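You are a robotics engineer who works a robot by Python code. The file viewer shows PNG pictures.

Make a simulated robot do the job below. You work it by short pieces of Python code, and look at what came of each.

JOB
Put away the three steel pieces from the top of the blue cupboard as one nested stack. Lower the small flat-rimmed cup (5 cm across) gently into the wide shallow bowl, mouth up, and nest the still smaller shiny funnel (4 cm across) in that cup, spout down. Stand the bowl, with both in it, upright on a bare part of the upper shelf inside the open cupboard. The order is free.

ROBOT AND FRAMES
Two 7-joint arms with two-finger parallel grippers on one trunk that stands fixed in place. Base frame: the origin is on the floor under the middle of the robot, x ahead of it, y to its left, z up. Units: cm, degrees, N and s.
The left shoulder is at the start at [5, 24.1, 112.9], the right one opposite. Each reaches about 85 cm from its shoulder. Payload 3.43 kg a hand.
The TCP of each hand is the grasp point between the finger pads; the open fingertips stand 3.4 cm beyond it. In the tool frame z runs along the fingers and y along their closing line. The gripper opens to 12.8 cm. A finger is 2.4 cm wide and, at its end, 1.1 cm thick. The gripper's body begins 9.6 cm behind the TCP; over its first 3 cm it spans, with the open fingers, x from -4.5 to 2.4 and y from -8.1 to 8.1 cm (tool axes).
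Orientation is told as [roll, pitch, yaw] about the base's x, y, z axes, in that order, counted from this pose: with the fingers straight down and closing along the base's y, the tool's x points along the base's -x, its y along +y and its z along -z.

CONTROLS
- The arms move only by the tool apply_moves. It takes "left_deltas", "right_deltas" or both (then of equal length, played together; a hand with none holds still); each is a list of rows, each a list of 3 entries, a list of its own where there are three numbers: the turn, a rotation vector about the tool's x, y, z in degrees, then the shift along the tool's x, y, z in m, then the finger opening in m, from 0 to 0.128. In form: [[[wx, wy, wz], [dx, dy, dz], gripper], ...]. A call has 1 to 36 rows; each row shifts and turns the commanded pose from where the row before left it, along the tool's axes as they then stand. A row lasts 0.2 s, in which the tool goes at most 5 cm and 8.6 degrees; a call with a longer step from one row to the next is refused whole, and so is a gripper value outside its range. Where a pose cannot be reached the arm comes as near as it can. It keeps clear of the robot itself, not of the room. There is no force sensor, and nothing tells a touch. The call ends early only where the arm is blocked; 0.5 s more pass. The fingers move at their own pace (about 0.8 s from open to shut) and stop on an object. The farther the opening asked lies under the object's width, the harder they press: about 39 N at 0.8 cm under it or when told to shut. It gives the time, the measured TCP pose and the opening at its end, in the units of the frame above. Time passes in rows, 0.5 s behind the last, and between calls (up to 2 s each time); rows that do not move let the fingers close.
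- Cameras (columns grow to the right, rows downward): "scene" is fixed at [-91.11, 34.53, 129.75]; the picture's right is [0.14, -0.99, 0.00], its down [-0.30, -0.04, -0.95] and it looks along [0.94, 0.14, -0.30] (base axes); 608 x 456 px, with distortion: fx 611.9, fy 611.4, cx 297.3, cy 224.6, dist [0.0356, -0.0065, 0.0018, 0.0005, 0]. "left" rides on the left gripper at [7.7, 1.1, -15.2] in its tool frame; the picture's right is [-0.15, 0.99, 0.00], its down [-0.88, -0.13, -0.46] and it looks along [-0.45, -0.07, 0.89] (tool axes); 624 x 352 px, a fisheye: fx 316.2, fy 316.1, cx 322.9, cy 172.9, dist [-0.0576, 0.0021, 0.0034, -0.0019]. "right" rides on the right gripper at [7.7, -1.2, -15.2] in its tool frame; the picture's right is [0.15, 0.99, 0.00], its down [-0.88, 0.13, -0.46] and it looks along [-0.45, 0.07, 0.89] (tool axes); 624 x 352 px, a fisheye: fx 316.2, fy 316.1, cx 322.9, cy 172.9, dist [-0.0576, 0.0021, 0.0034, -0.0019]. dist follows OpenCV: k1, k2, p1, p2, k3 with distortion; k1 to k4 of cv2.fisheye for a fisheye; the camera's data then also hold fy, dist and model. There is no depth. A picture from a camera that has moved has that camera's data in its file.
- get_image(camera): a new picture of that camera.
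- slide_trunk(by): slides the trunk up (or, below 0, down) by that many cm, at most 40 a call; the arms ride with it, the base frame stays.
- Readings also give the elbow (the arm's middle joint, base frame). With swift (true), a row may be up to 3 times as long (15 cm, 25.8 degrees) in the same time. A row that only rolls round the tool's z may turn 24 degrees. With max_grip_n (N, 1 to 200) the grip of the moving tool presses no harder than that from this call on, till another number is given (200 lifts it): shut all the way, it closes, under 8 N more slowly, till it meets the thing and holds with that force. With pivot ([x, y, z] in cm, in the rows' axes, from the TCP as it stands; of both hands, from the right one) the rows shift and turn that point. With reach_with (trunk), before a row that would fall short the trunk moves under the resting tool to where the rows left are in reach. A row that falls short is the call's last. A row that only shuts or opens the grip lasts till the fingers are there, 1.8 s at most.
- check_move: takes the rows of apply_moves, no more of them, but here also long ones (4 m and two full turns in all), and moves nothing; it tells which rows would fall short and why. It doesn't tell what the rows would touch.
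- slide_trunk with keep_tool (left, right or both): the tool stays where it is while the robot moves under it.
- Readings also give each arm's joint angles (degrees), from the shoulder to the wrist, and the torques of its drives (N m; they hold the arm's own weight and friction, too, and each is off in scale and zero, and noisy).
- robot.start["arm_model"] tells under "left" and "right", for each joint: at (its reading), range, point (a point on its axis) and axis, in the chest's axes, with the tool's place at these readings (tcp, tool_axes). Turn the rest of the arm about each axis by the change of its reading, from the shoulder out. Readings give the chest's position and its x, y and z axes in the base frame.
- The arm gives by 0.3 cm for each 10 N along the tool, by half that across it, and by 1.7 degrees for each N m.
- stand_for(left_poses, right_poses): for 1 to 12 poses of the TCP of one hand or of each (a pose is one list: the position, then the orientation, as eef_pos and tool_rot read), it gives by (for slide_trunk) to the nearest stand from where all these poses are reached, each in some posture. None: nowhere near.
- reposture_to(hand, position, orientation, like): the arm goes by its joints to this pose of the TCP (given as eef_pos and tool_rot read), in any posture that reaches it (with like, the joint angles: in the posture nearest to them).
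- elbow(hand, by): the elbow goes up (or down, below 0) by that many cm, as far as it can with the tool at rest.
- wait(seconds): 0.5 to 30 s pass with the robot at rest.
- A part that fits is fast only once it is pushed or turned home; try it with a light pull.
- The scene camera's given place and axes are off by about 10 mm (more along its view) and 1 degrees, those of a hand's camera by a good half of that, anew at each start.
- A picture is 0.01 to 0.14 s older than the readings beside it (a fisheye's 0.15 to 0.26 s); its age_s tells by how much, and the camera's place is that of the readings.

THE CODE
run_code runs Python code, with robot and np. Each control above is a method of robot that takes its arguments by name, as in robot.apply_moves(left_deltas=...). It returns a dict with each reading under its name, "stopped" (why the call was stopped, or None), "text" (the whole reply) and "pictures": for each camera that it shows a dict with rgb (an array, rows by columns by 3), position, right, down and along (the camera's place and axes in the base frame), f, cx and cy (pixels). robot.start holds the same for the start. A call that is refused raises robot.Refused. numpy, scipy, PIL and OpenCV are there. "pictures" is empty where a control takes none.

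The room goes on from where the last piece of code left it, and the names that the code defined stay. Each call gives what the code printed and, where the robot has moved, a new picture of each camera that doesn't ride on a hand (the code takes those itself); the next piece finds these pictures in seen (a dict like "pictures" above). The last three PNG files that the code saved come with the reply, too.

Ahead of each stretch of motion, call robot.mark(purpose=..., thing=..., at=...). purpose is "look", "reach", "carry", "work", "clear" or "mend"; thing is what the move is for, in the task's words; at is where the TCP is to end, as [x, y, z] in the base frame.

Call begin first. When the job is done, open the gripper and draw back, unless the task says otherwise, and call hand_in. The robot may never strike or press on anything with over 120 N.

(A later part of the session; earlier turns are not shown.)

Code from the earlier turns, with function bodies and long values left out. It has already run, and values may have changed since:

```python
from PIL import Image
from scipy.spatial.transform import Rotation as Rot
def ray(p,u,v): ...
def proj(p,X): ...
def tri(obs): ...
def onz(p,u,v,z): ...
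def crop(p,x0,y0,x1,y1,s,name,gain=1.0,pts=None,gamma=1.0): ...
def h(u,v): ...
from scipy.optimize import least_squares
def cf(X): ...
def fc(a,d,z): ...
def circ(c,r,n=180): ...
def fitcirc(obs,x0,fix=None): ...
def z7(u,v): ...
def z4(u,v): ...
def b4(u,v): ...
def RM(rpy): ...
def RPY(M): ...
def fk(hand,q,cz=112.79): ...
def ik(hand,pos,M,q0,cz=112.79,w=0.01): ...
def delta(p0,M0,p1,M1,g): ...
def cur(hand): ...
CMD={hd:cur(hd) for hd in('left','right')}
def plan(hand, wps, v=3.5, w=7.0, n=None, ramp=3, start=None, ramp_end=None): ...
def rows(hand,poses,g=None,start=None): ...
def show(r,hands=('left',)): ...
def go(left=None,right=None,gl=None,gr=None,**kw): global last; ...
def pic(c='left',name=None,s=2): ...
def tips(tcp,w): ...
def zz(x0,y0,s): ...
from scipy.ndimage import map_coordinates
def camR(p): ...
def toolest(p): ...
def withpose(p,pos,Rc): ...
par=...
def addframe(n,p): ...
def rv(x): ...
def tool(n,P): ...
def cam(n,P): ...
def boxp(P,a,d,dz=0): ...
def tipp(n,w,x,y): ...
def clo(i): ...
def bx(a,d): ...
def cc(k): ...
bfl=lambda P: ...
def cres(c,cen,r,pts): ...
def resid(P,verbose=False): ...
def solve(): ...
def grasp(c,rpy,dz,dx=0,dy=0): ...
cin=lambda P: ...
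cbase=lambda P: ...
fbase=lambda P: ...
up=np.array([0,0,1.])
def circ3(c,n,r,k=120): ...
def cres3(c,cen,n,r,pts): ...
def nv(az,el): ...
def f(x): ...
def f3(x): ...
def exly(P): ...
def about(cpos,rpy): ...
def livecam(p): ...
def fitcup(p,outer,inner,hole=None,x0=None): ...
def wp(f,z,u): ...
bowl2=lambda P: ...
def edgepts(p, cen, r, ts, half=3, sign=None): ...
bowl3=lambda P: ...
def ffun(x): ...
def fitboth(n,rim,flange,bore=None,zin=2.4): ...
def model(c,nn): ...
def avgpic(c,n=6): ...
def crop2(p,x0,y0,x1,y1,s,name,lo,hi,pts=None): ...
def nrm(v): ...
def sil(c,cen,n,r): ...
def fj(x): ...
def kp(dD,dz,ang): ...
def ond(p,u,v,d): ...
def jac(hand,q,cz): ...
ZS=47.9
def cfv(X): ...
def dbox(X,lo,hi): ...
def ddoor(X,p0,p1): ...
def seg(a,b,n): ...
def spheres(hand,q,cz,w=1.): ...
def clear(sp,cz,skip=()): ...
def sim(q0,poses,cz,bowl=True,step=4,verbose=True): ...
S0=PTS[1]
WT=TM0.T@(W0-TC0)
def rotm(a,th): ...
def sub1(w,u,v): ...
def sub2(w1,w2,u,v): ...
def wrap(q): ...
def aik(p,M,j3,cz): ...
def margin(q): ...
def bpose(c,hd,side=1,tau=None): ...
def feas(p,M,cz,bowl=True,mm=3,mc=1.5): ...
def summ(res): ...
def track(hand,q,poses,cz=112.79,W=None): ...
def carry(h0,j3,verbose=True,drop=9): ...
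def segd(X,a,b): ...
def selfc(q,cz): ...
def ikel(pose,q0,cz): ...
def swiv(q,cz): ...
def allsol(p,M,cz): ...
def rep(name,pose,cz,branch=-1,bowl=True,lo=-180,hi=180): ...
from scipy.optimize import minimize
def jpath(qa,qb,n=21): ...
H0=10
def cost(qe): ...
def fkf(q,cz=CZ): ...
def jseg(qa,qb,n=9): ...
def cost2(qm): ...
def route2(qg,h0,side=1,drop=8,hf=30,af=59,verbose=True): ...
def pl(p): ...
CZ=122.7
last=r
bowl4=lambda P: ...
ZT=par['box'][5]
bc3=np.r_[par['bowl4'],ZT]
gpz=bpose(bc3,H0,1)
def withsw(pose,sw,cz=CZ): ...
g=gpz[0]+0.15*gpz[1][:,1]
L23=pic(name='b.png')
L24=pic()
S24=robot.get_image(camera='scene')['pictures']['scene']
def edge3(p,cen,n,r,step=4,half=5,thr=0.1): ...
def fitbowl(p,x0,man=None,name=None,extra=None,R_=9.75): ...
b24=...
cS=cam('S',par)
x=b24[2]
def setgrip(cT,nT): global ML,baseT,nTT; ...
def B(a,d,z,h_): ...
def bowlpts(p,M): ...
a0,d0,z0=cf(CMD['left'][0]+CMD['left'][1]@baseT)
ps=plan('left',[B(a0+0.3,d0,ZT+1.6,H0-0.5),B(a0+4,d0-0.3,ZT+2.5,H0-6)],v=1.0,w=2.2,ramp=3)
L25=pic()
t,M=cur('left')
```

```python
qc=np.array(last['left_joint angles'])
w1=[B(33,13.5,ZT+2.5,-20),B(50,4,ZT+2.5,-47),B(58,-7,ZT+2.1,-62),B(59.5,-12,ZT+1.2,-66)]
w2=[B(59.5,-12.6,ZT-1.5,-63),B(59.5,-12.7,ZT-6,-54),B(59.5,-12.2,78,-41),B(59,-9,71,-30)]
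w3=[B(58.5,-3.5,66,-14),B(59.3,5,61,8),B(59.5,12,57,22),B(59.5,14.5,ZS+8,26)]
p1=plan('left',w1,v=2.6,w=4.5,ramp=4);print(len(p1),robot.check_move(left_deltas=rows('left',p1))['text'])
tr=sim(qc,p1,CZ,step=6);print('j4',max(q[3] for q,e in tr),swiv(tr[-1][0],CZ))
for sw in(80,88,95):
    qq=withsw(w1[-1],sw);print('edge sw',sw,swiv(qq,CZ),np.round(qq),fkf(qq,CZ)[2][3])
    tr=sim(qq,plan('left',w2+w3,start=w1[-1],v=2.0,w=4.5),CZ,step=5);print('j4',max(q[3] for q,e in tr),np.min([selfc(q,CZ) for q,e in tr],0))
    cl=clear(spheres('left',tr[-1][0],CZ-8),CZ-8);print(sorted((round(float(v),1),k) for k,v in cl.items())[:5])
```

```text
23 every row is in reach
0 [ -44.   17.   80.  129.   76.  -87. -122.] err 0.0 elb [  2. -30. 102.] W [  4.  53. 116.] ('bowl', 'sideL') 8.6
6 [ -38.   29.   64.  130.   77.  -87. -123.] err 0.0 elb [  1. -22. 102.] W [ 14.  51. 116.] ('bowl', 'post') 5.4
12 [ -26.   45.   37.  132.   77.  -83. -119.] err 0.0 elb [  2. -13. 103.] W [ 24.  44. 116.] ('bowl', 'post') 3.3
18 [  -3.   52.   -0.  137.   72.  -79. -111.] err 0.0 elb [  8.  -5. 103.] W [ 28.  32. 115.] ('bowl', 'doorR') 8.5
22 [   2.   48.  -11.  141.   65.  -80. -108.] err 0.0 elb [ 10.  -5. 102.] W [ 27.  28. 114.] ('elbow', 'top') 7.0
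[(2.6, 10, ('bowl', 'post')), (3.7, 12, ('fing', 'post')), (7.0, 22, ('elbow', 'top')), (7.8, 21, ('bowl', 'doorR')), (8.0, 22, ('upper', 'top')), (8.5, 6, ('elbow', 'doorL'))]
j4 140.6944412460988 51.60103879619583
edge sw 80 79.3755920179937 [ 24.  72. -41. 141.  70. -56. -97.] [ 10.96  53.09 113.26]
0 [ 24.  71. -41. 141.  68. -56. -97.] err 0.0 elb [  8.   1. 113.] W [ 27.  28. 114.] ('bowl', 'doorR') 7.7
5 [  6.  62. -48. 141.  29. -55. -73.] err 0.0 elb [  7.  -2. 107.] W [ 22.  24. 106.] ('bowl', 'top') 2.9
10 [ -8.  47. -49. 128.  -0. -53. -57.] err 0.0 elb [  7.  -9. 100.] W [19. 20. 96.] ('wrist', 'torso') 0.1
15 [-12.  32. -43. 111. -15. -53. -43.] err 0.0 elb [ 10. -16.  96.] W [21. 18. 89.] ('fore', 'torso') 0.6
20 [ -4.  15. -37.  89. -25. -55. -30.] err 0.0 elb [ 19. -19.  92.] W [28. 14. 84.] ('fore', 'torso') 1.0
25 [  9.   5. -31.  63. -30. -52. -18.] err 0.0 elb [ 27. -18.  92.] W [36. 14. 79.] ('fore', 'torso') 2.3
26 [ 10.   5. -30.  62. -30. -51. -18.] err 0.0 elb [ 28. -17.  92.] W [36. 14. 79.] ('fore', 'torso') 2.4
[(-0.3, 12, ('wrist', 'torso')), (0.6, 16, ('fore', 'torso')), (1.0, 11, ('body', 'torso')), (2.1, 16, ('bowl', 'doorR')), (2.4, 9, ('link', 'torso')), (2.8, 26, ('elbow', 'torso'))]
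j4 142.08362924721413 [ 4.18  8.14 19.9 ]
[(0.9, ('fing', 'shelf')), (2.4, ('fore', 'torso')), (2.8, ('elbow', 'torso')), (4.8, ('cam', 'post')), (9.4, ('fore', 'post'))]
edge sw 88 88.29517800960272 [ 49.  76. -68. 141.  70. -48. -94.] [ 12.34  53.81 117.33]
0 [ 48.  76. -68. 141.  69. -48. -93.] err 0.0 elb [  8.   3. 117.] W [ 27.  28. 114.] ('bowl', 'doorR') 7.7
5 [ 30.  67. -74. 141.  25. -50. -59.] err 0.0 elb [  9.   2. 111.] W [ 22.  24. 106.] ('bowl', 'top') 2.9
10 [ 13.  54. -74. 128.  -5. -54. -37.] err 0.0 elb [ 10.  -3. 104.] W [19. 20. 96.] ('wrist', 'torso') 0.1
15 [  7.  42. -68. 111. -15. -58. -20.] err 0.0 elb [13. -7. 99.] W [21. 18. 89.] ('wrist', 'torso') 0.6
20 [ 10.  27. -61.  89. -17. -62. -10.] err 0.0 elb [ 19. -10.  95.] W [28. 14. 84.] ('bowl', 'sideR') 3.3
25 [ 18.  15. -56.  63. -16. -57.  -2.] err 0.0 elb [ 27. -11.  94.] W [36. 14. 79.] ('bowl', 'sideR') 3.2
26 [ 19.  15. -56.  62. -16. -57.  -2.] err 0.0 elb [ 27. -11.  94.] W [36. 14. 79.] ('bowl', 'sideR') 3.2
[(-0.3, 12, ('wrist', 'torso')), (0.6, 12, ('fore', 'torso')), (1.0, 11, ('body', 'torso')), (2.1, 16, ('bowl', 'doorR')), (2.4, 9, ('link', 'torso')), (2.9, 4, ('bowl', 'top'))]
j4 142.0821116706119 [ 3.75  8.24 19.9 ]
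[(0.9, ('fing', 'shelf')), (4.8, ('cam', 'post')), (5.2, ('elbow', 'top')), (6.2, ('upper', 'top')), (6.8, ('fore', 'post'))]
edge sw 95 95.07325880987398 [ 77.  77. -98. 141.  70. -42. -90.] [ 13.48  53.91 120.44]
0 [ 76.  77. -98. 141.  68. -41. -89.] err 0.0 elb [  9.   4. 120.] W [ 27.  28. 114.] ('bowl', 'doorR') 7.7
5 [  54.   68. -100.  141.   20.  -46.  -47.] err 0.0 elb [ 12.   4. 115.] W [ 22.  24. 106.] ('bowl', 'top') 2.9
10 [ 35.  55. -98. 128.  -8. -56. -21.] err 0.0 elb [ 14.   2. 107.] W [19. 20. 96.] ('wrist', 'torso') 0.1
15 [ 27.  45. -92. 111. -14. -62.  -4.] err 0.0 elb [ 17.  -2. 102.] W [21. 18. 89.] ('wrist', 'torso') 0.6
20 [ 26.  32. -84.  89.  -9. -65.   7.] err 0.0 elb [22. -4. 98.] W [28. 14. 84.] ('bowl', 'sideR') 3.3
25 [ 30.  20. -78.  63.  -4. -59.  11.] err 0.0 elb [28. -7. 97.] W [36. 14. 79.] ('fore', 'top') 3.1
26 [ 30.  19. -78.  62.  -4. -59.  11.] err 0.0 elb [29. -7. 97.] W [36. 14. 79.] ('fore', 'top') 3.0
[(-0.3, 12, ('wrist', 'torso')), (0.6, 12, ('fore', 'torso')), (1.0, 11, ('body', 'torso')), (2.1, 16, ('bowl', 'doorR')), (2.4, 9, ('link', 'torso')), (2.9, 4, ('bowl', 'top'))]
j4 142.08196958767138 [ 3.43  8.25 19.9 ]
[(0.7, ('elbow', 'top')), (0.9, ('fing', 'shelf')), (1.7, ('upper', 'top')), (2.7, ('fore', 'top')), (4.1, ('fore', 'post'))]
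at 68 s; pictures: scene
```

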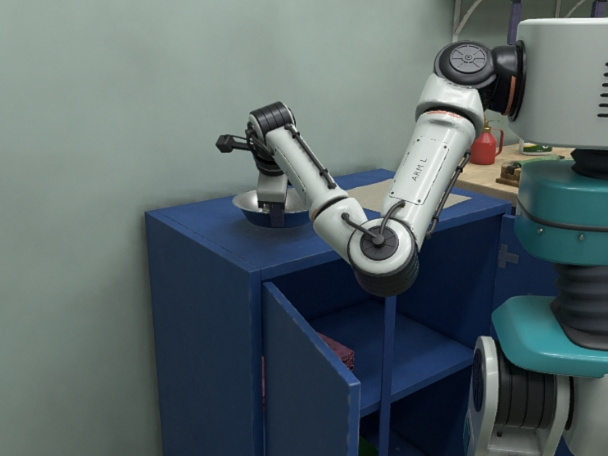

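```python
def handcl(p,M,cz=CZ):
    T=lambda L_:p+np.array(L_)@M.T
    sp={'wrist':(T([WT]),5.2),'link':(T([[0,0,-19],[0,0,-16]]),4.3),'body':(T([[x,y,z] for x in(-2.6,2.6) for y in(-8.1,0,8.1) for z in(-9.6,-15)]+[[-4.5,y,z] for y in(-4,4) for z in(-9.6,-15)]),0.),'cam':(T([[8.3,1.1,-16.7]]),2.8),'bowl':(bowlpts(p,M),0.)}
    cl=clear(sp,cz,skip=[('bowl','shelf')])
    cl[('j4','')]=(np.linalg.norm(sp['wrist'][0][0]-S0-[0,0,cz])-22.68)*1.5
    return cl
def opt(z,x0,fixd=None):
    def f(x):
        cl=np.array(list(handcl(*B(x[0],fixd if fixd is not None else x[1],z,x[2])).values()))
        return np.log(np.exp(-1.5*cl).sum())/1.5+0.002*((x[0]-x0[0])**2+(x[1]-x0[1])**2+0.15*(x[2]-x0[2])**2)
    s=minimize(f,x0,method='Nelder-Mead',options=dict(xatol=.1,fatol=.005,maxfev=300,initial_simplex=np.array(x0)+np.vstack([[0,0,0],np.diag([1,1,3.])])));x=s.x
    if fixd is not None:x[1]=fixd
    cl=handcl(*B(x[0],x[1],z,x[2]));print(z,x,sorted((round(float(v),1),k) for k,v in cl.items())[:3]);return x
for z,x0,fd in[(ZT+1.2,[59.5,-12,-68],-12),(ZT-1.5,[59.5,-12.6,-65],None),(ZT-6,[59,-12.7,-57],None),(78,[58.5,-12,-46],None),(72,[58,-9,-36],-9),(66,[57.5,-3.5,-20],-3.5),(61,[58,4,3],4),(57,[59,11,19],11),(ZS+8,[59,14.5,26],14.5)]:opt(z,x0,fd)
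```

```text
91.03651935741804 [ 58.72 -12.   -77.92] [(5.6, ('bowl', 'top')), (8.5, ('bowl', 'doorR')), (8.6, ('body', 'top'))]
88.33651935741804 [ 60.3  -20.75 -88.74] [(7.4, ('body', 'top')), (7.4, ('bowl', 'doorR')), (7.8, ('bowl', 'torso'))]
83.83651935741804 [ 59.27 -21.31 -83.15] [(6.5, ('bowl', 'doorR')), (6.6, ('body', 'top')), (6.7, ('bowl', 'torso'))]
78 [ 59.18 -21.11 -76.43] [(6.0, ('cam', 'top')), (6.5, ('bowl', 'doorR')), (6.5, ('wrist', 'torso'))]
72 [ 47.2   -9.   -30.66] [(3.5, ('bowl', 'post')), (3.8, ('body', 'torso')), (3.8, ('cam', 'top'))]
66 [ 51.    -3.5  -18.93] [(2.8, ('cam', 'top')), (3.2, ('bowl', 'post')), (3.3, ('wrist', 'torso'))]
61 [55.38  4.   33.66] [(6.3, ('bowl', 'doorR')), (6.3, ('bowl', 'post')), (7.3, ('bowl', 'sideR'))]
57 [55.06 11.   43.66] [(7.6, ('bowl', 'sideR')), (7.7, ('bowl', 'post')), (8.8, ('body', 'top'))]
55.9 [55.07 14.5  47.11] [(6.9, ('wrist', 'top')), (7.6, ('bowl', 'sideR')), (7.8, ('bowl', 'towel'))]
at 68 s; pictures: none, as the robot has not moved
```

```python
w1=[B(33,13.5,ZT+2.5,-20),B(49,4,ZT+2.5,-47),B(57,-7,ZT+2.3,-64),B(59,-14,ZT+1.2,-74)]
w2=[B(59.3,-15.8,ZT-2,-72),B(59,-16.3,ZT-6.5,-66),B(58,-15.5,78,-57),B(55.5,-11.5,71.5,-41)]
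w3=[B(54,-5,66,-21),B(55.5,3,61,3),B(57.5,11,57,22),B(58,14.5,ZS+8,28)]
p1=plan('left',w1,v=2.6,w=4.5,ramp=4);print(len(p1),robot.check_move(left_deltas=rows('left',p1))['text'])
tr=sim(qc,p1,CZ,step=8);print('j4',max(q[3] for q,e in tr),swiv(tr[-1][0],CZ),fkf(tr[-1][0],CZ)[2][3])
for sw in(75,82,88):
    qq=withsw(w1[-1],sw);print('edge sw',sw,swiv(qq,CZ),np.round(qq),fkf(qq,CZ)[2][3])
    p2=plan('left',w2+w3,start=w1[-1],v=2.0,w=4.8,ramp=4)
    tr=sim(qq,p2,CZ,step=7);print(len(p2),'j4',max(q[3] for q,e in tr),np.min([selfc(q,CZ) for q,e in tr],0))
    cl=clear(spheres('left',tr[-1][0],CZ-8),CZ-8);print(sorted((round(float(v),1),k) for k,v in cl.items())[:5])
```

```text
23 every row is in reach
0 [ -44.   17.   80.  129.   76.  -87. -122.] err 0.0 elb [  2. -30. 102.] W [  4.  53. 116.] ('bowl', 'sideL') 8.6
8 [ -35.   35.   56.  131.   77.  -86. -123.] err 0.0 elb [  1. -19. 102.] W [ 18.  49. 116.] ('bowl', 'post') 3.1
16 [ -13.   52.   14.  137.   76.  -80. -116.] err 0.0 elb [  5.  -8. 104.] W [ 27.  36. 116.] ('fing', 'post') 7.2
22 [   5.   48.  -12.  138.   71.  -82. -116.] err 0.0 elb [ 10.  -5. 102.] W [ 29.  28. 114.] ('elbow', 'top') 7.0
[(2.6, 10, ('bowl', 'post')), (3.5, 12, ('fing', 'post')), (7.0, 22, ('elbow', 'top')), (8.0, 22, ('upper', 'top')), (8.5, 6, ('elbow', 'doorL')), (8.6, 0, ('bowl', 'sideL'))]
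j4 138.21254775199066 52.07341024305153 [  8.75  46.98 102.02]
edge sw 75 74.92621358980247 [  21.   68.  -35.  138.   76.  -61. -109.] [ 11.09  52.37 111.33]
0 [  21.   67.  -35.  138.   76.  -61. -109.] err 0.0 elb [  8.   1. 111.] W [ 29.  28. 114.] ('body', 'top') 8.7
7 [  0.  61. -43. 138.  37. -50. -91.] err 0.0 elb [  6.  -4. 106.] W [ 22.  25. 104.] ('wrist', 'torso') 5.5
14 [-26.  44. -34. 123.  -0. -41. -66.] err 0.0 elb [  3. -15. 101.] W [16. 24. 92.] ('wrist', 'torso') 2.3
21 [-21.  15. -24. 101. -21. -46. -51.] err 0.0 elb [ 13. -25.  94.] W [22. 18. 85.] ('fore', 'torso') 0.1
28 [  2.  -4. -13.  67. -39. -46. -30.] err 0.0 elb [ 28. -23.  92.] W [35. 15. 80.] ('fore', 'torso') -1.7
30 [  4.  -4. -12.  63. -40. -46. -28.] err 0.0 elb [ 29. -22.  92.] W [36. 15. 79.] ('elbow', 'torso') -1.7
[(-1.8, 26, ('fore', 'torso')), (-1.7, 30, ('elbow', 'torso')), (0.1, 19, ('wrist', 'torso')), (1.2, 18, ('body', 'torso')), (2.5, 17, ('link', 'torso')), (2.8, 12, ('cam', 'top'))]
31 j4 139.67946176797673 [ 4.25  8.19 19.38]
[(-1.7, ('elbow', 'torso')), (-1.3, ('fore', 'torso')), (0.9, ('fing', 'shelf')), (4.0, ('cam', 'post')), (10.7, ('link', 'post'))]
edge sw 82 82.00174725945901 [  34.   73.  -50.  138.   78.  -54. -108.] [ 12.05  53.23 114.5 ]
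0 [  34.   72.  -50.  138.   77.  -54. -107.] err 0.0 elb [  8.   2. 114.] W [ 29.  28. 114.] ('body', 'top') 8.7
7 [ 13.  65. -58. 138.  34. -46. -82.] err 0.0 elb [  8.  -1. 109.] W [ 22.  25. 104.] ('wrist', 'torso') 5.5
14 [-15.  52. -48. 123.  -7. -42. -49.] err 0.0 elb [  4.  -9. 103.] W [16. 24. 92.] ('wrist', 'torso') 2.3
21 [-13.  27. -39. 101. -22. -51. -33.] err 0.0 elb [ 11. -18.  95.] W [22. 18. 85.] ('fore', 'torso') 1.1
28 [  6.   6. -30.  67. -30. -53. -18.] err 0.0 elb [ 26. -18.  92.] W [35. 15. 80.] ('fore', 'torso') 2.1
30 [  8.   5. -30.  63. -31. -53. -17.] err 0.0 elb [ 27. -18.  92.] W [36. 15. 79.] ('fore', 'torso') 2.3
[(0.1, 19, ('wrist', 'torso')), (1.0, 19, ('fore', 'torso')), (1.2, 18, ('body', 'torso')), (2.5, 17, ('link', 'torso')), (2.8, 12, ('cam', 'top')), (3.0, 30, ('elbow', 'torso'))]
31 j4 139.68171801454406 [ 4.15  8.25 19.38]
[(0.9, ('fing', 'shelf')), (2.3, ('fore', 'torso')), (3.0, ('elbow', 'torso')), (4.0, ('cam', 'post')), (9.3, ('fore', 'post'))]
edge sw 88 87.72622256807875 [  50.   75.  -68.  138.   79.  -49. -106.] [ 12.89  53.63 117.11]
0 [  50.   75.  -68.  138.   78.  -49. -106.] err 0.0 elb [  9.   3. 117.] W [ 29.  28. 114.] ('body', 'top') 8.7
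7 [ 29.  68. -75. 138.  31. -42. -74.] err 0.0 elb [  9.   1. 111.] W [ 22.  25. 104.] ('wrist', 'torso') 5.5
14 [ -0.  58. -66. 123. -13. -44. -34.] err 0.0 elb [  7.  -5. 105.] W [16. 24. 92.] ('wrist', 'torso') 2.3
21 [ -1.  36. -56. 101. -21. -56. -16.] err 0.0 elb [ 12. -11.  97.] W [22. 18. 85.] ('wrist', 'torso') 1.6
28 [ 13.  14. -48.  67. -21. -58.  -6.] err 0.0 elb [ 25. -13.  93.] W [35. 15. 80.] ('cam', 'post') 3.7
30 [ 14.  13. -48.  63. -21. -57.  -5.] err 0.0 elb [ 26. -13.  93.] W [36. 15. 79.] ('cam', 'post') 4.0
[(0.1, 19, ('wrist', 'torso')), (1.0, 19, ('fore', 'torso')), (1.2, 18, ('body', 'torso')), (2.5, 17, ('link', 'torso')), (2.8, 12, ('cam', 'top')), (3.3, 25, ('cam', 'post'))]
31 j4 139.6757270458199 [ 3.9   8.25 19.38]
[(0.9, ('fing', 'shelf')), (4.0, ('cam', 'post')), (5.6, ('fore', 'torso')), (6.8, ('elbow', 'torso')), (7.2, ('elbow', 'top'))]
at 68 s; pictures: scene
```

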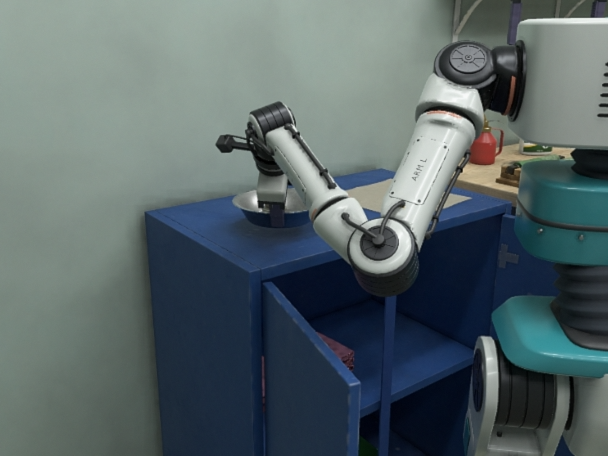

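```python
r=go(left=p1)
L26=pic()
t,M=cur('left');b26=fitbowl(L26,np.r_[t+M@b24[0],0,0]);print(cf(b26[2][:3]),swiv(np.array(r['left_joint angles']),CZ))
R26=pic('right')
```

```text
left rows 23 pos err [ 0.01 -0.   -0.11] rot err [ 0.31 -0.21 -0.18]
t 73.1 stopped None
left [33.5, 14.59, 95.59] [37.4, 2.7, -164.2] w 0.61 q [5.0, 47.8, -11.8, 138.5, 70.7, -82.5, -115.8] elbow [8.88, 46.94, 101.53] tq [6.86, 4.22, 4.4, 4.68, 0.53, 1.57, -0.12]
chest [-0.01, 0.03, 122.55]
pts 8 rms 0.41 rim centre [37.03  4.15 93.71] n [0.13 0.06 0.99] tilt 8.5 tool [0.4  7.57 8.25] [ 0.19  0.58 -0.8 ]
[ 60.67 -14.84  93.71] 51.405171644845026
at 73 s; pictures: scene, left.png, right.png
```

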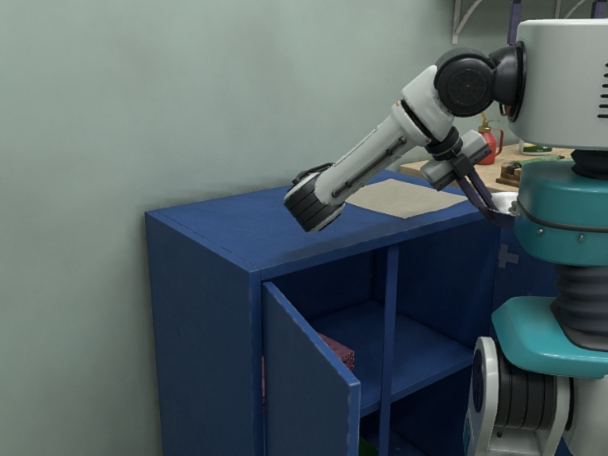

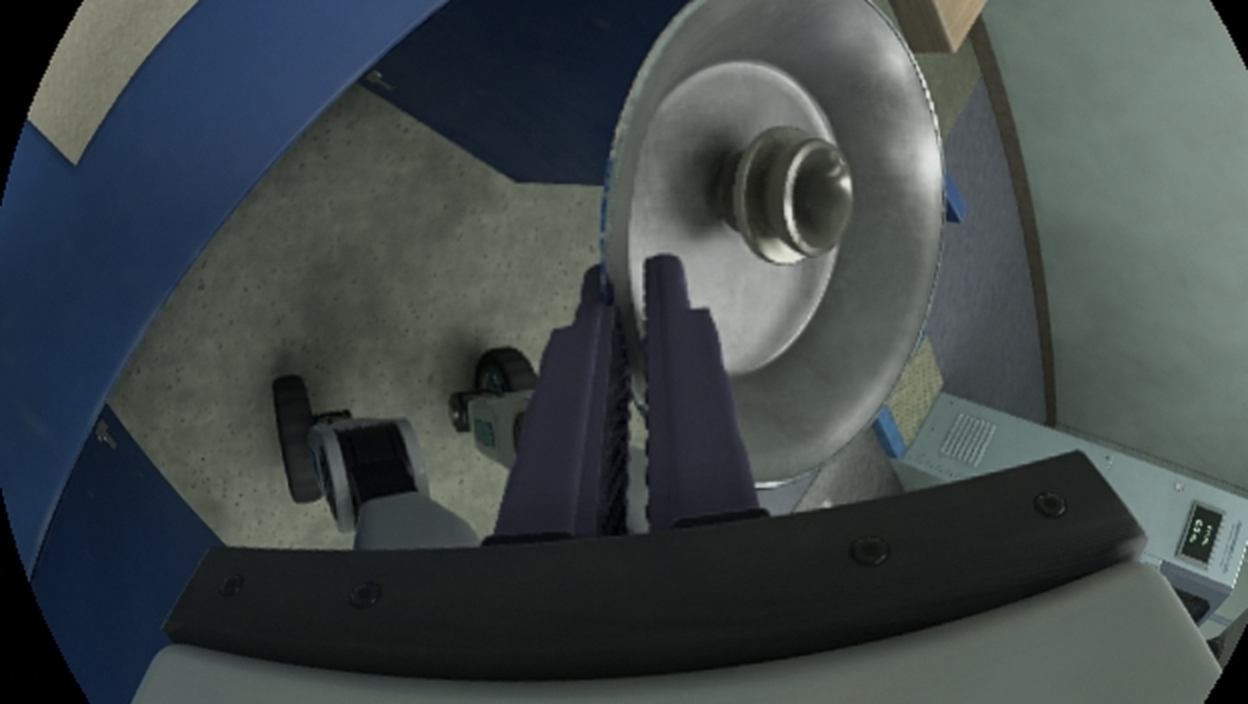

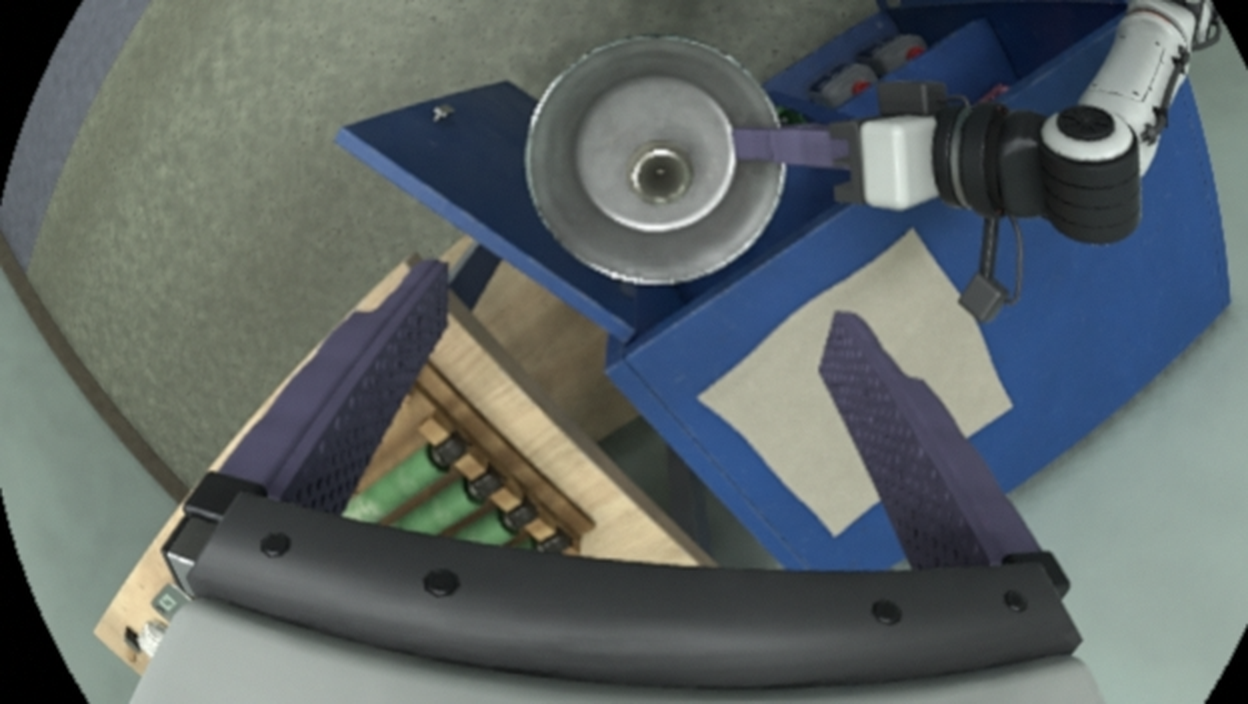

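```python
print(robot.check_move(left_deltas=rows('left',p2))['text'])
r=robot.elbow(hand='left',by=14.5);last=r;show(r);print(r['text'][:200])
qc=np.array(r['left_joint angles']);print(swiv(qc,CZ),cur('left')[0]-CMD['left'][0])
CZ=r['chest position'][2]
p2=plan('left',w2+w3,v=2.0,w=4.8,ramp=4)
print(robot.check_move(left_deltas=rows('left',p2))['text'])
tr=sim(qc,p2,CZ,step=5)
R27=pic('right')
```

```text
every row is in reach
t 75.4 stopped None
left [33.48, 14.61, 95.6] [37.7, 2.4, -164.0] w 0.64 q [19.9, 67.6, -33.5, 138.4, 76.8, -61.4, -109.7] elbow [10.68, 52.32, 110.98] tq [7.92, 5.51, 5.74, 3.58, 0.33, 1.53, -0.18]
chest [-0.0, 0.07, 122.58]
t: 75.4
left_eef_pos: [33.48, 14.61, 95.6]
left_tool_rot: [37.7, 2.4, -164.0]
left_width: 0.64
left_joint angles: [19.9, 67.6, -33.5, 138.4, 76.8, -61.4, -109.7]
left_joint torques: [7.92, 5.51, 5.74,
74.47504472997319 [-0.01  0.02 -0.1 ]
every row is in reach
0 [  20.   67.  -34.  138.   76.  -61. -109.] err 0.0 elb [  8.   1. 111.] W [ 29.  28. 114.] ('body', 'top') 8.7
5 [  8.  62. -41. 140.  51. -55. -98.] err 0.0 elb [  7.  -2. 107.] W [ 25.  25. 107.] ('bowl', 'doorR') 5.3
10 [-14.  55. -40. 133.  19. -45. -80.] err 0.0 elb [  4.  -8. 104.] W [19. 25. 98.] ('wrist', 'torso') 3.4
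15 [-27.  40. -31. 121.  -3. -41. -65.] err 0.0 elb [  4. -17. 100.] W [17. 24. 91.] ('wrist', 'torso') 1.9
20 [-24.  18. -24. 106. -18. -45. -55.] err 0.0 elb [ 10. -24.  95.] W [20. 19. 86.] ('fore', 'torso') 0.4
25 [ -9.  -0. -16.  82. -34. -46. -40.] err 0.0 elb [ 22. -26.  92.] W [29. 15. 81.] ('fore', 'torso') -1.3
30 [  4.  -5. -11.  64. -41. -46. -29.] err 0.0 elb [ 29. -23.  92.] W [36. 15. 79.] ('elbow', 'torso') -2.0
[(-2.0, 26, ('fore', 'torso')), (-2.0, 30, ('elbow', 'torso')), (0.1, 19, ('wrist', 'torso')), (1.2, 18, ('body', 'torso')), (2.5, 17, ('link', 'torso')), (2.8, 12, ('cam', 'top'))]
at 75 s; pictures: scene, right.png
```

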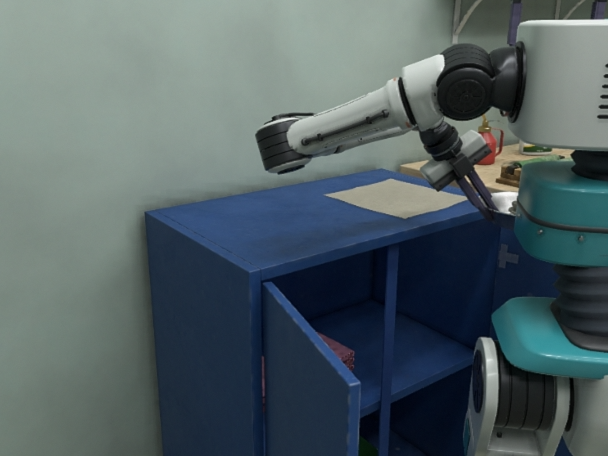

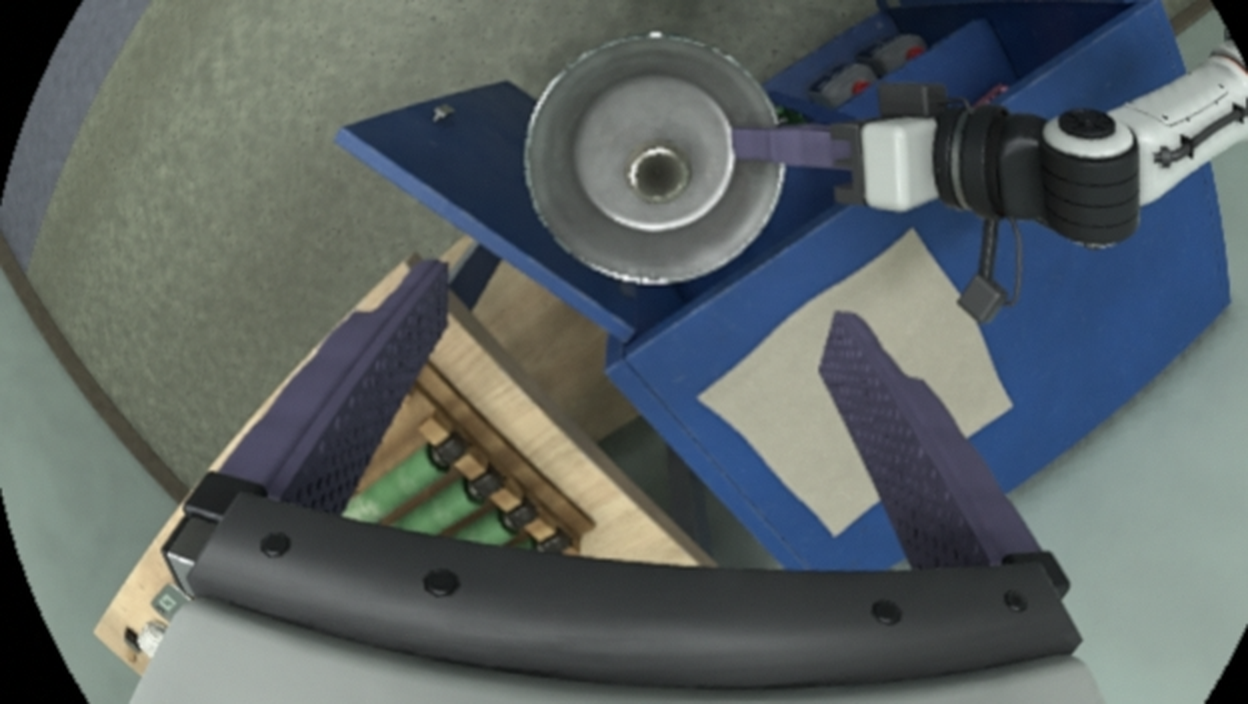

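```python
L27=avgpic('left',3)
c,t,M=livecam(L27)
crop(L27,270,0,520,280,4,'a.png',1.3,pts=proj(c,circ3(t+M@b24[0],M@b24[1],9.75,60)))
c,t,M=livecam(L26)
crop(L26,270,0,520,280,4,'b.png',1.3,pts=proj(c,circ3(t+M@b24[0],M@b24[1],9.75,60)))
```

```text
at 75 s; pictures: a.png, b.png
```

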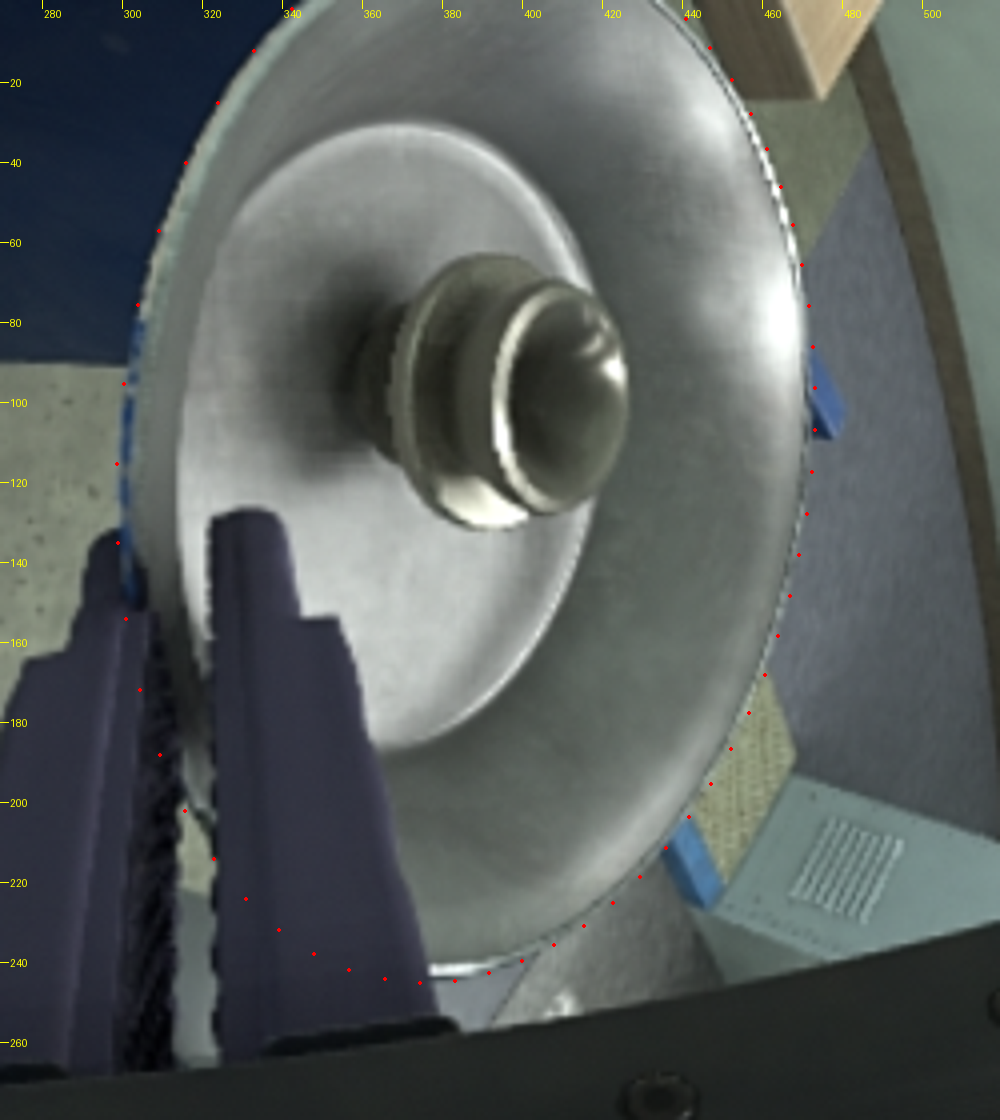

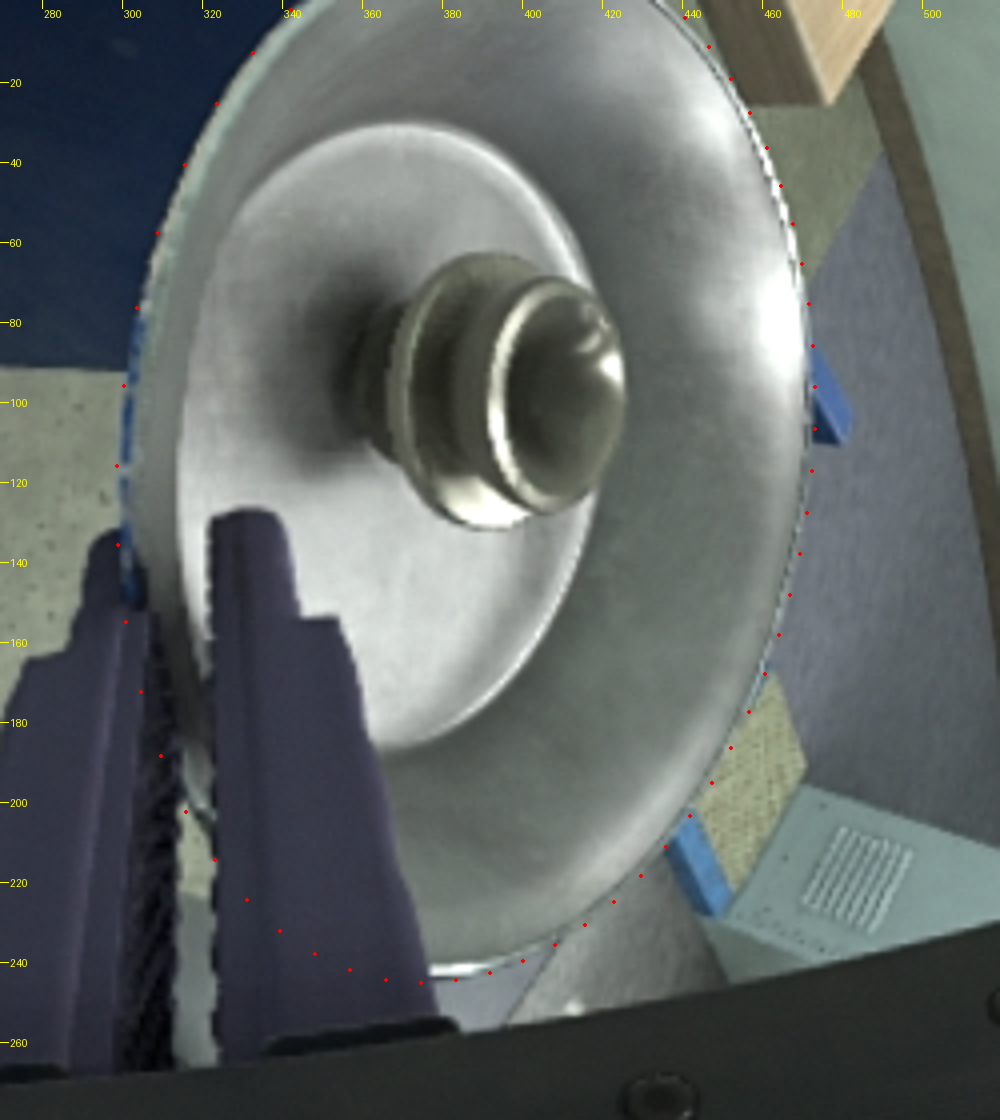

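```python
r=go(left=p2)
L28=avgpic('left',3);Image.fromarray(np.clip(L28['rgb']*1.3,0,255).astype(np.uint8)).resize((1248,704),Image.LANCZOS).save('left.png')
R28=pic('right')
qc=np.array(r['left_joint angles']);CZ=r['chest position'][2];print(swiv(qc,CZ),cf(r['left_elbow']))
for dz in(0,8):
    cl=clear(spheres('left',qc,CZ-dz),CZ-dz);print(sorted((round(float(v),1),k) for k,v in cl.items())[:6])
```

```text
left rows 31 pos err [ 0.12  0.12 -0.03] rot err [-0.57  0.19  0.12]
t 82.4 stopped None
left [48.14, 22.22, 60.53] [37.2, 2.0, -61.9] w 0.64 q [4.7, -1.0, -17.4, 65.0, -36.2, -49.1, -25.8] elbow [9.54, 23.01, 91.68] tq [9.36, -1.29, -0.22, 7.87, -1.0, 0.62, -0.16]
chest [0.04, 0.09, 122.32]
0.7894705808178484 [ 27.89 -20.94  91.68]
[(-0.2, ('fore', 'torso')), (-0.0, ('elbow', 'torso')), (3.8, ('cam', 'post')), (6.3, ('wrist', 'top')), (7.2, ('fore', 'top')), (8.6, ('link', 'top'))]
[(-0.2, ('fore', 'torso')), (-0.0, ('elbow', 'torso')), (1.0, ('fing', 'shelf')), (3.8, ('cam', 'post')), (10.1, ('fore', 'post')), (10.6, ('link', 'post'))]
at 82 s; pictures: scene, left.png, right.png
```

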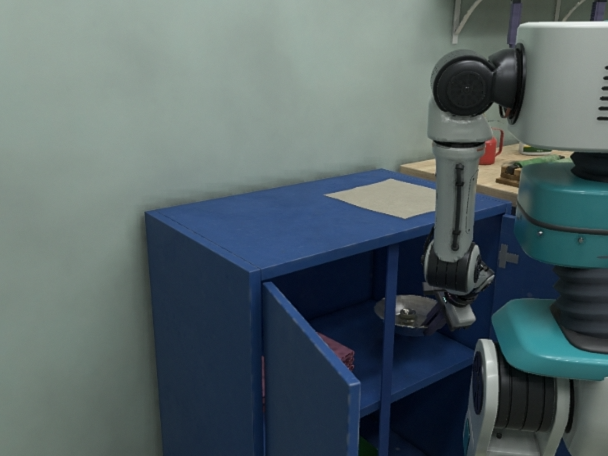

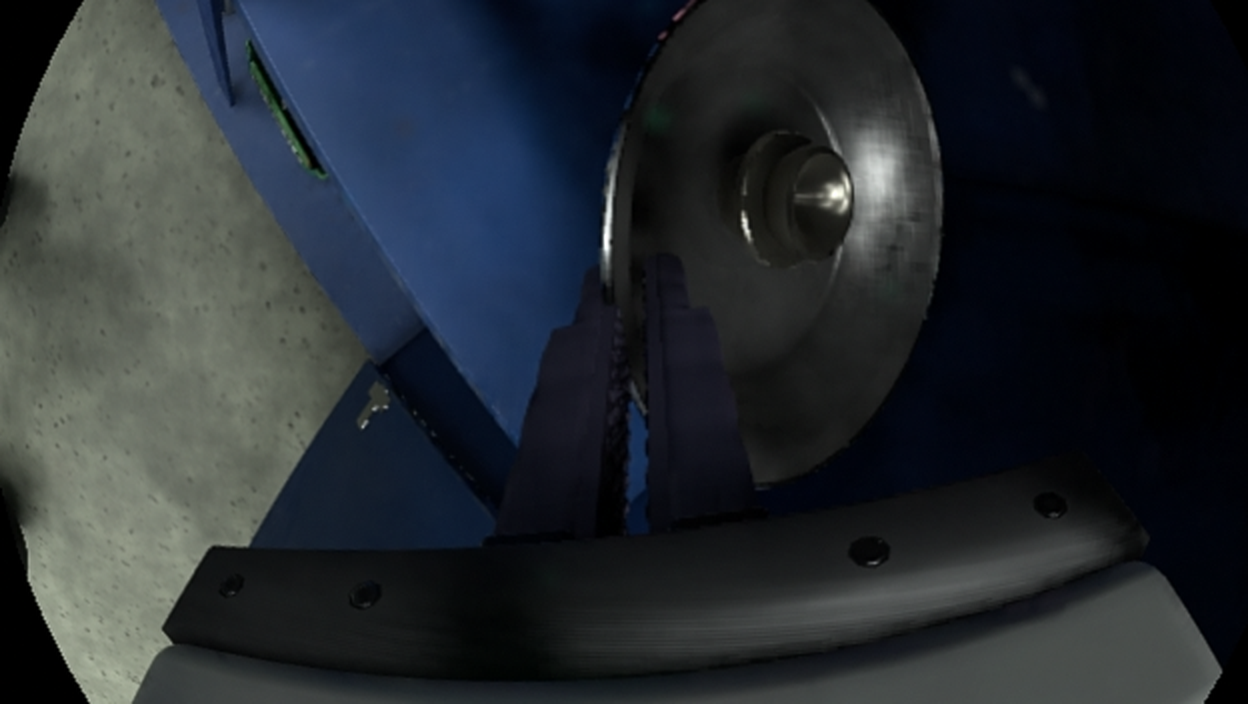

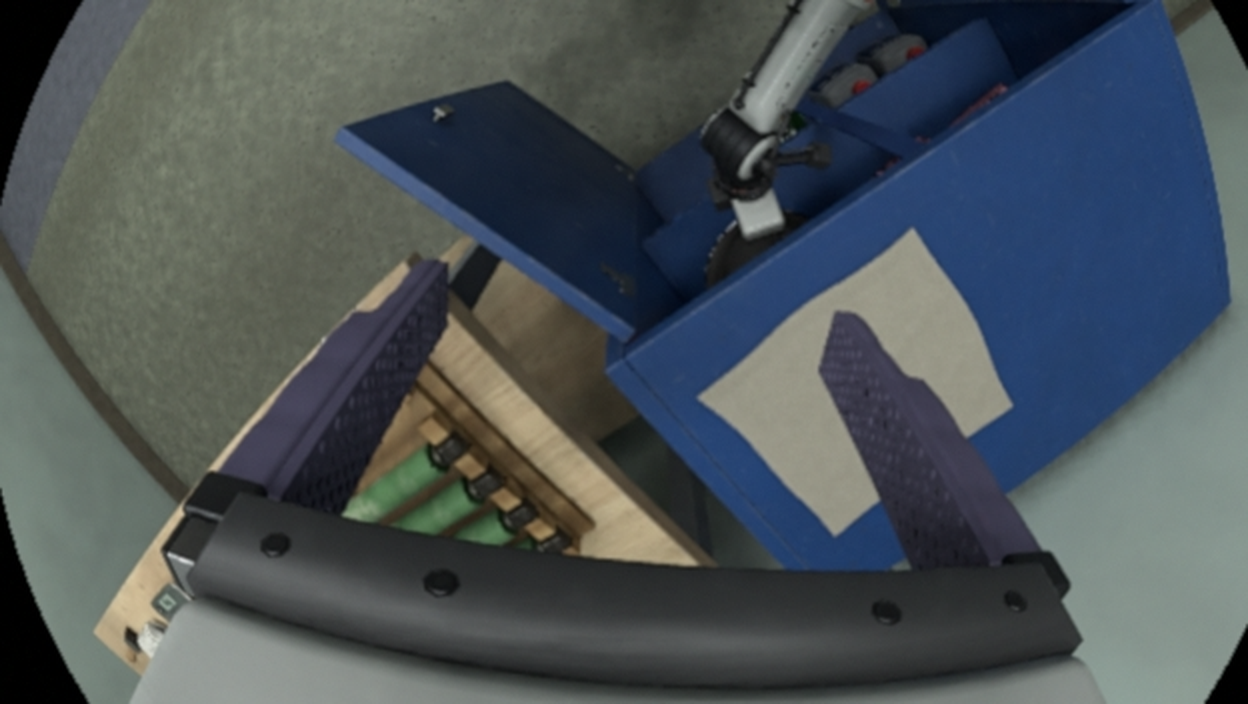

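```python
r=robot.slide_trunk(by=-6);last=r;show(r);CZ=r['chest position'][2]
CMD['left']=cur('left');CMD['right']=cur('right')
L29=avgpic('left',4);S29=avgpic('scene',6)
crop2(L29,100,0,330,260,4,'a.png',0,140)
crop2(S29,340,280,490,420,7,'b.png',0,110)
print(cf(CMD['left'][0]+CMD['left'][1]@baseT),CMD['left'][1]@nTT)
```

```text
t 83.7 stopped None
left [48.05, 22.05, 54.5] [37.8, 2.4, -61.8] w 0.64 q [4.9, -1.5, -17.4, 63.6, -37.9, -48.4, -24.5] elbow [9.54, 22.75, 85.88] tq [10.6, -1.56, -0.18, 7.37, -1.07, 0.69, -0.15]
chest [-0.04, -0.0, 116.48]
[58.03 14.51 49.87] [-0. -0.  1.]
at 84 s; pictures: scene, a.png, b.png
```

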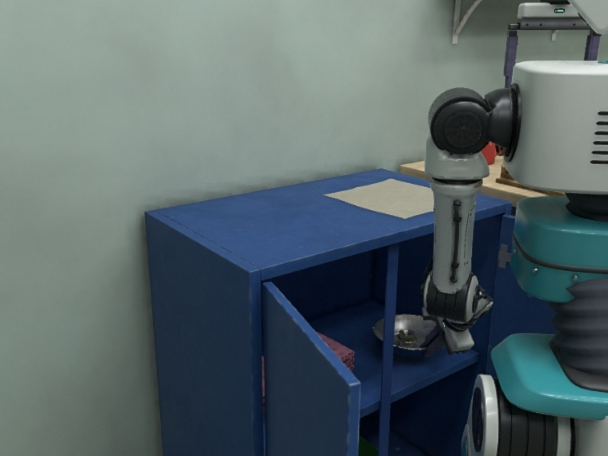

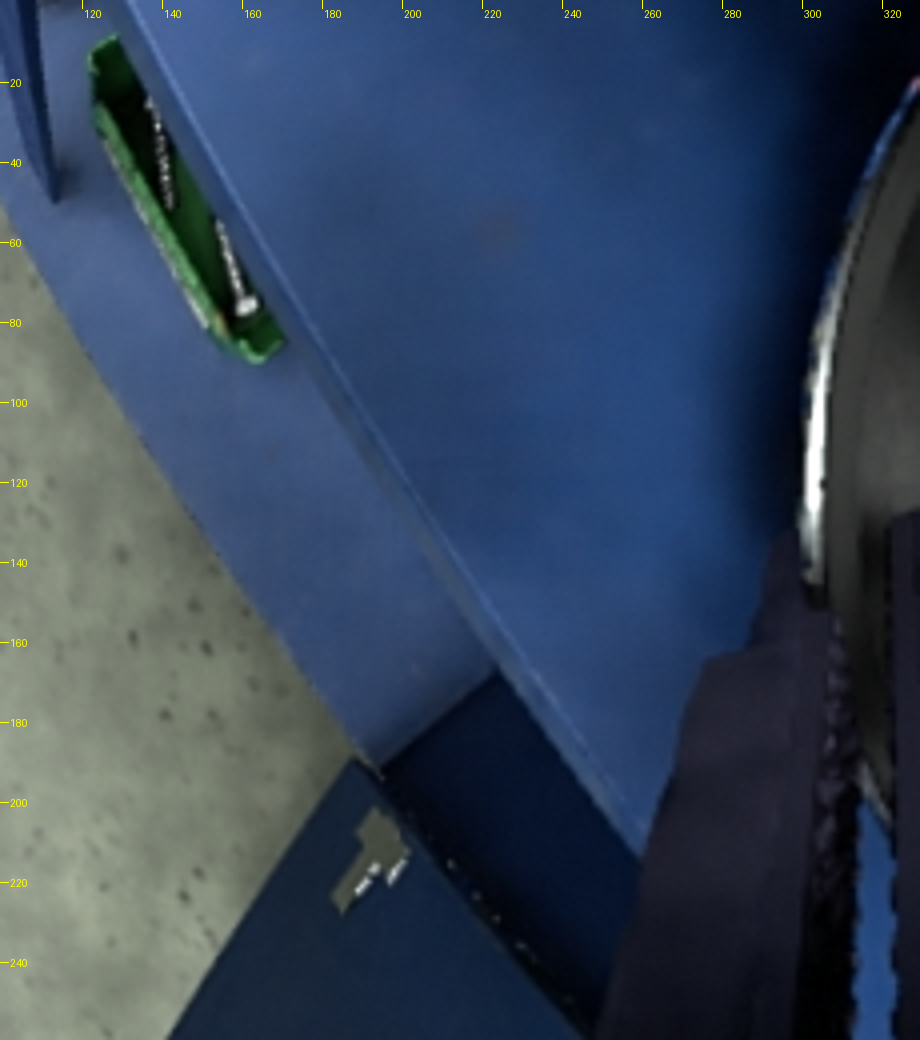

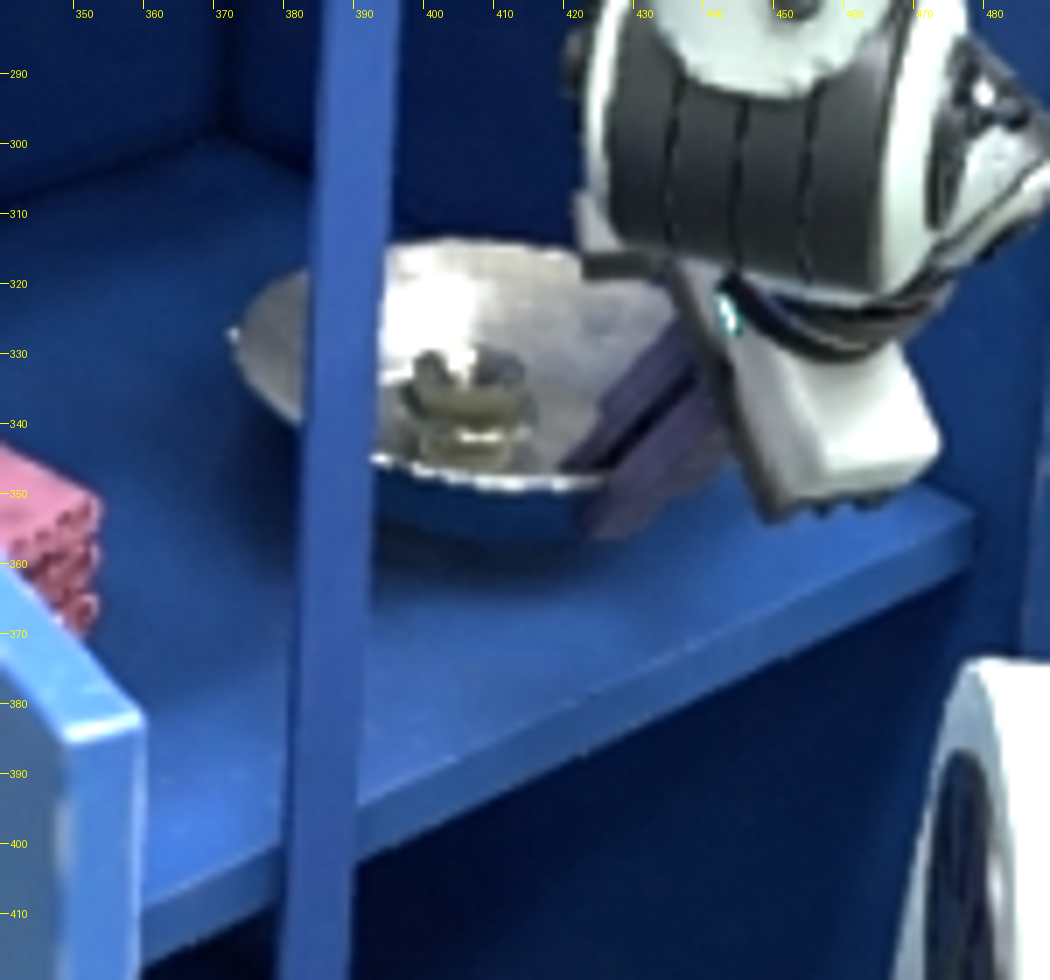

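```python
c29,t29,M29=livecam(L29);cS=cam('S',par)
l4=zz(100,0,4);s7=zz(340,280,7)
rimc=t29+M29@b24[0];rn=M29@b24[1]
rp=[s7(232,335),s7(450,238),s7(520,493),s7(400,470),s7(290,418),s7(290,270),s7(570,251)]
s=least_squares(lambda x:cres3(cS,rimc,rn,9.73,np.array(rp)-x),[0,0]);off=s.x;print('scene offset',off,np.round(s.fun,1))
def res(x):
    a,b_=fc(30,x[0],x[1]),fc(70,x[0],x[1]);out=[]
    for c,pts in((c29,[l4(138,5),l4(245,215),l4(375,435),l4(500,640),l4(620,795)]),(cS,[np.array(u)-off for u in(s7(360,808),s7(560,712),s7(750,622),s7(965,517))])):
        o=c['position'];n=nrm(np.cross(a-o,b_-o));out+=[ray(c,*u)[1]@n*c['f'] for u in pts]
    return out
s=least_squares(res,[3,47.9]);print(s.x,np.round(s.fun,1));print('base z',(t29+M29@baseT)[2])
```

```text
scene offset [0.7  0.42] [ 0.2  0.2  0.7  0.1 -0.4 -0.   0.2]
[ 3.12 47.91] [-1.7 -0.2  0.2  2.1 -0.3  0.3  0.1  0.  -0.5]
base z 49.900772207962646
at 84 s; pictures: none, as the robot has not moved
```

```python
p,M=CMD['left']
ps=plan('left',[(p-2.15*up,M)],v=0.55,ramp=2,ramp_end=3)
print(robot.check_move(left_deltas=rows('left',ps))['text'])
r=go(left=ps)
L30=avgpic('left',3);S30=avgpic('scene',4)
c,t,M=livecam(L30)
crop(L30,270,0,520,280,4,'a.png',2.2,pts=proj(c,circ3(t+M@b24[0],M@b24[1],9.75,60)))
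crop2(S30,340,280,490,420,7,'b.png',0,110)
print('base z',(t+M@baseT)[2])
```

```text
every row is in reach
left rows 7 pos err [-0.01 -0.05  0.39] rot err [ 0.24 -0.44  0.08]
t 85.3 stopped None
left [48.04, 22.0, 52.74] [38.3, 2.4, -61.7] w 0.64 q [7.0, -2.1, -17.6, 56.8, -41.5, -44.8, -19.6] elbow [10.76, 22.49, 86.06] tq [7.45, -2.18, -0.68, 5.08, -0.3, 0.64, -0.12]
chest [-0.08, -0.02, 116.49]
base z 48.21022428278836
at 85 s; pictures: scene, a.png, b.png
```

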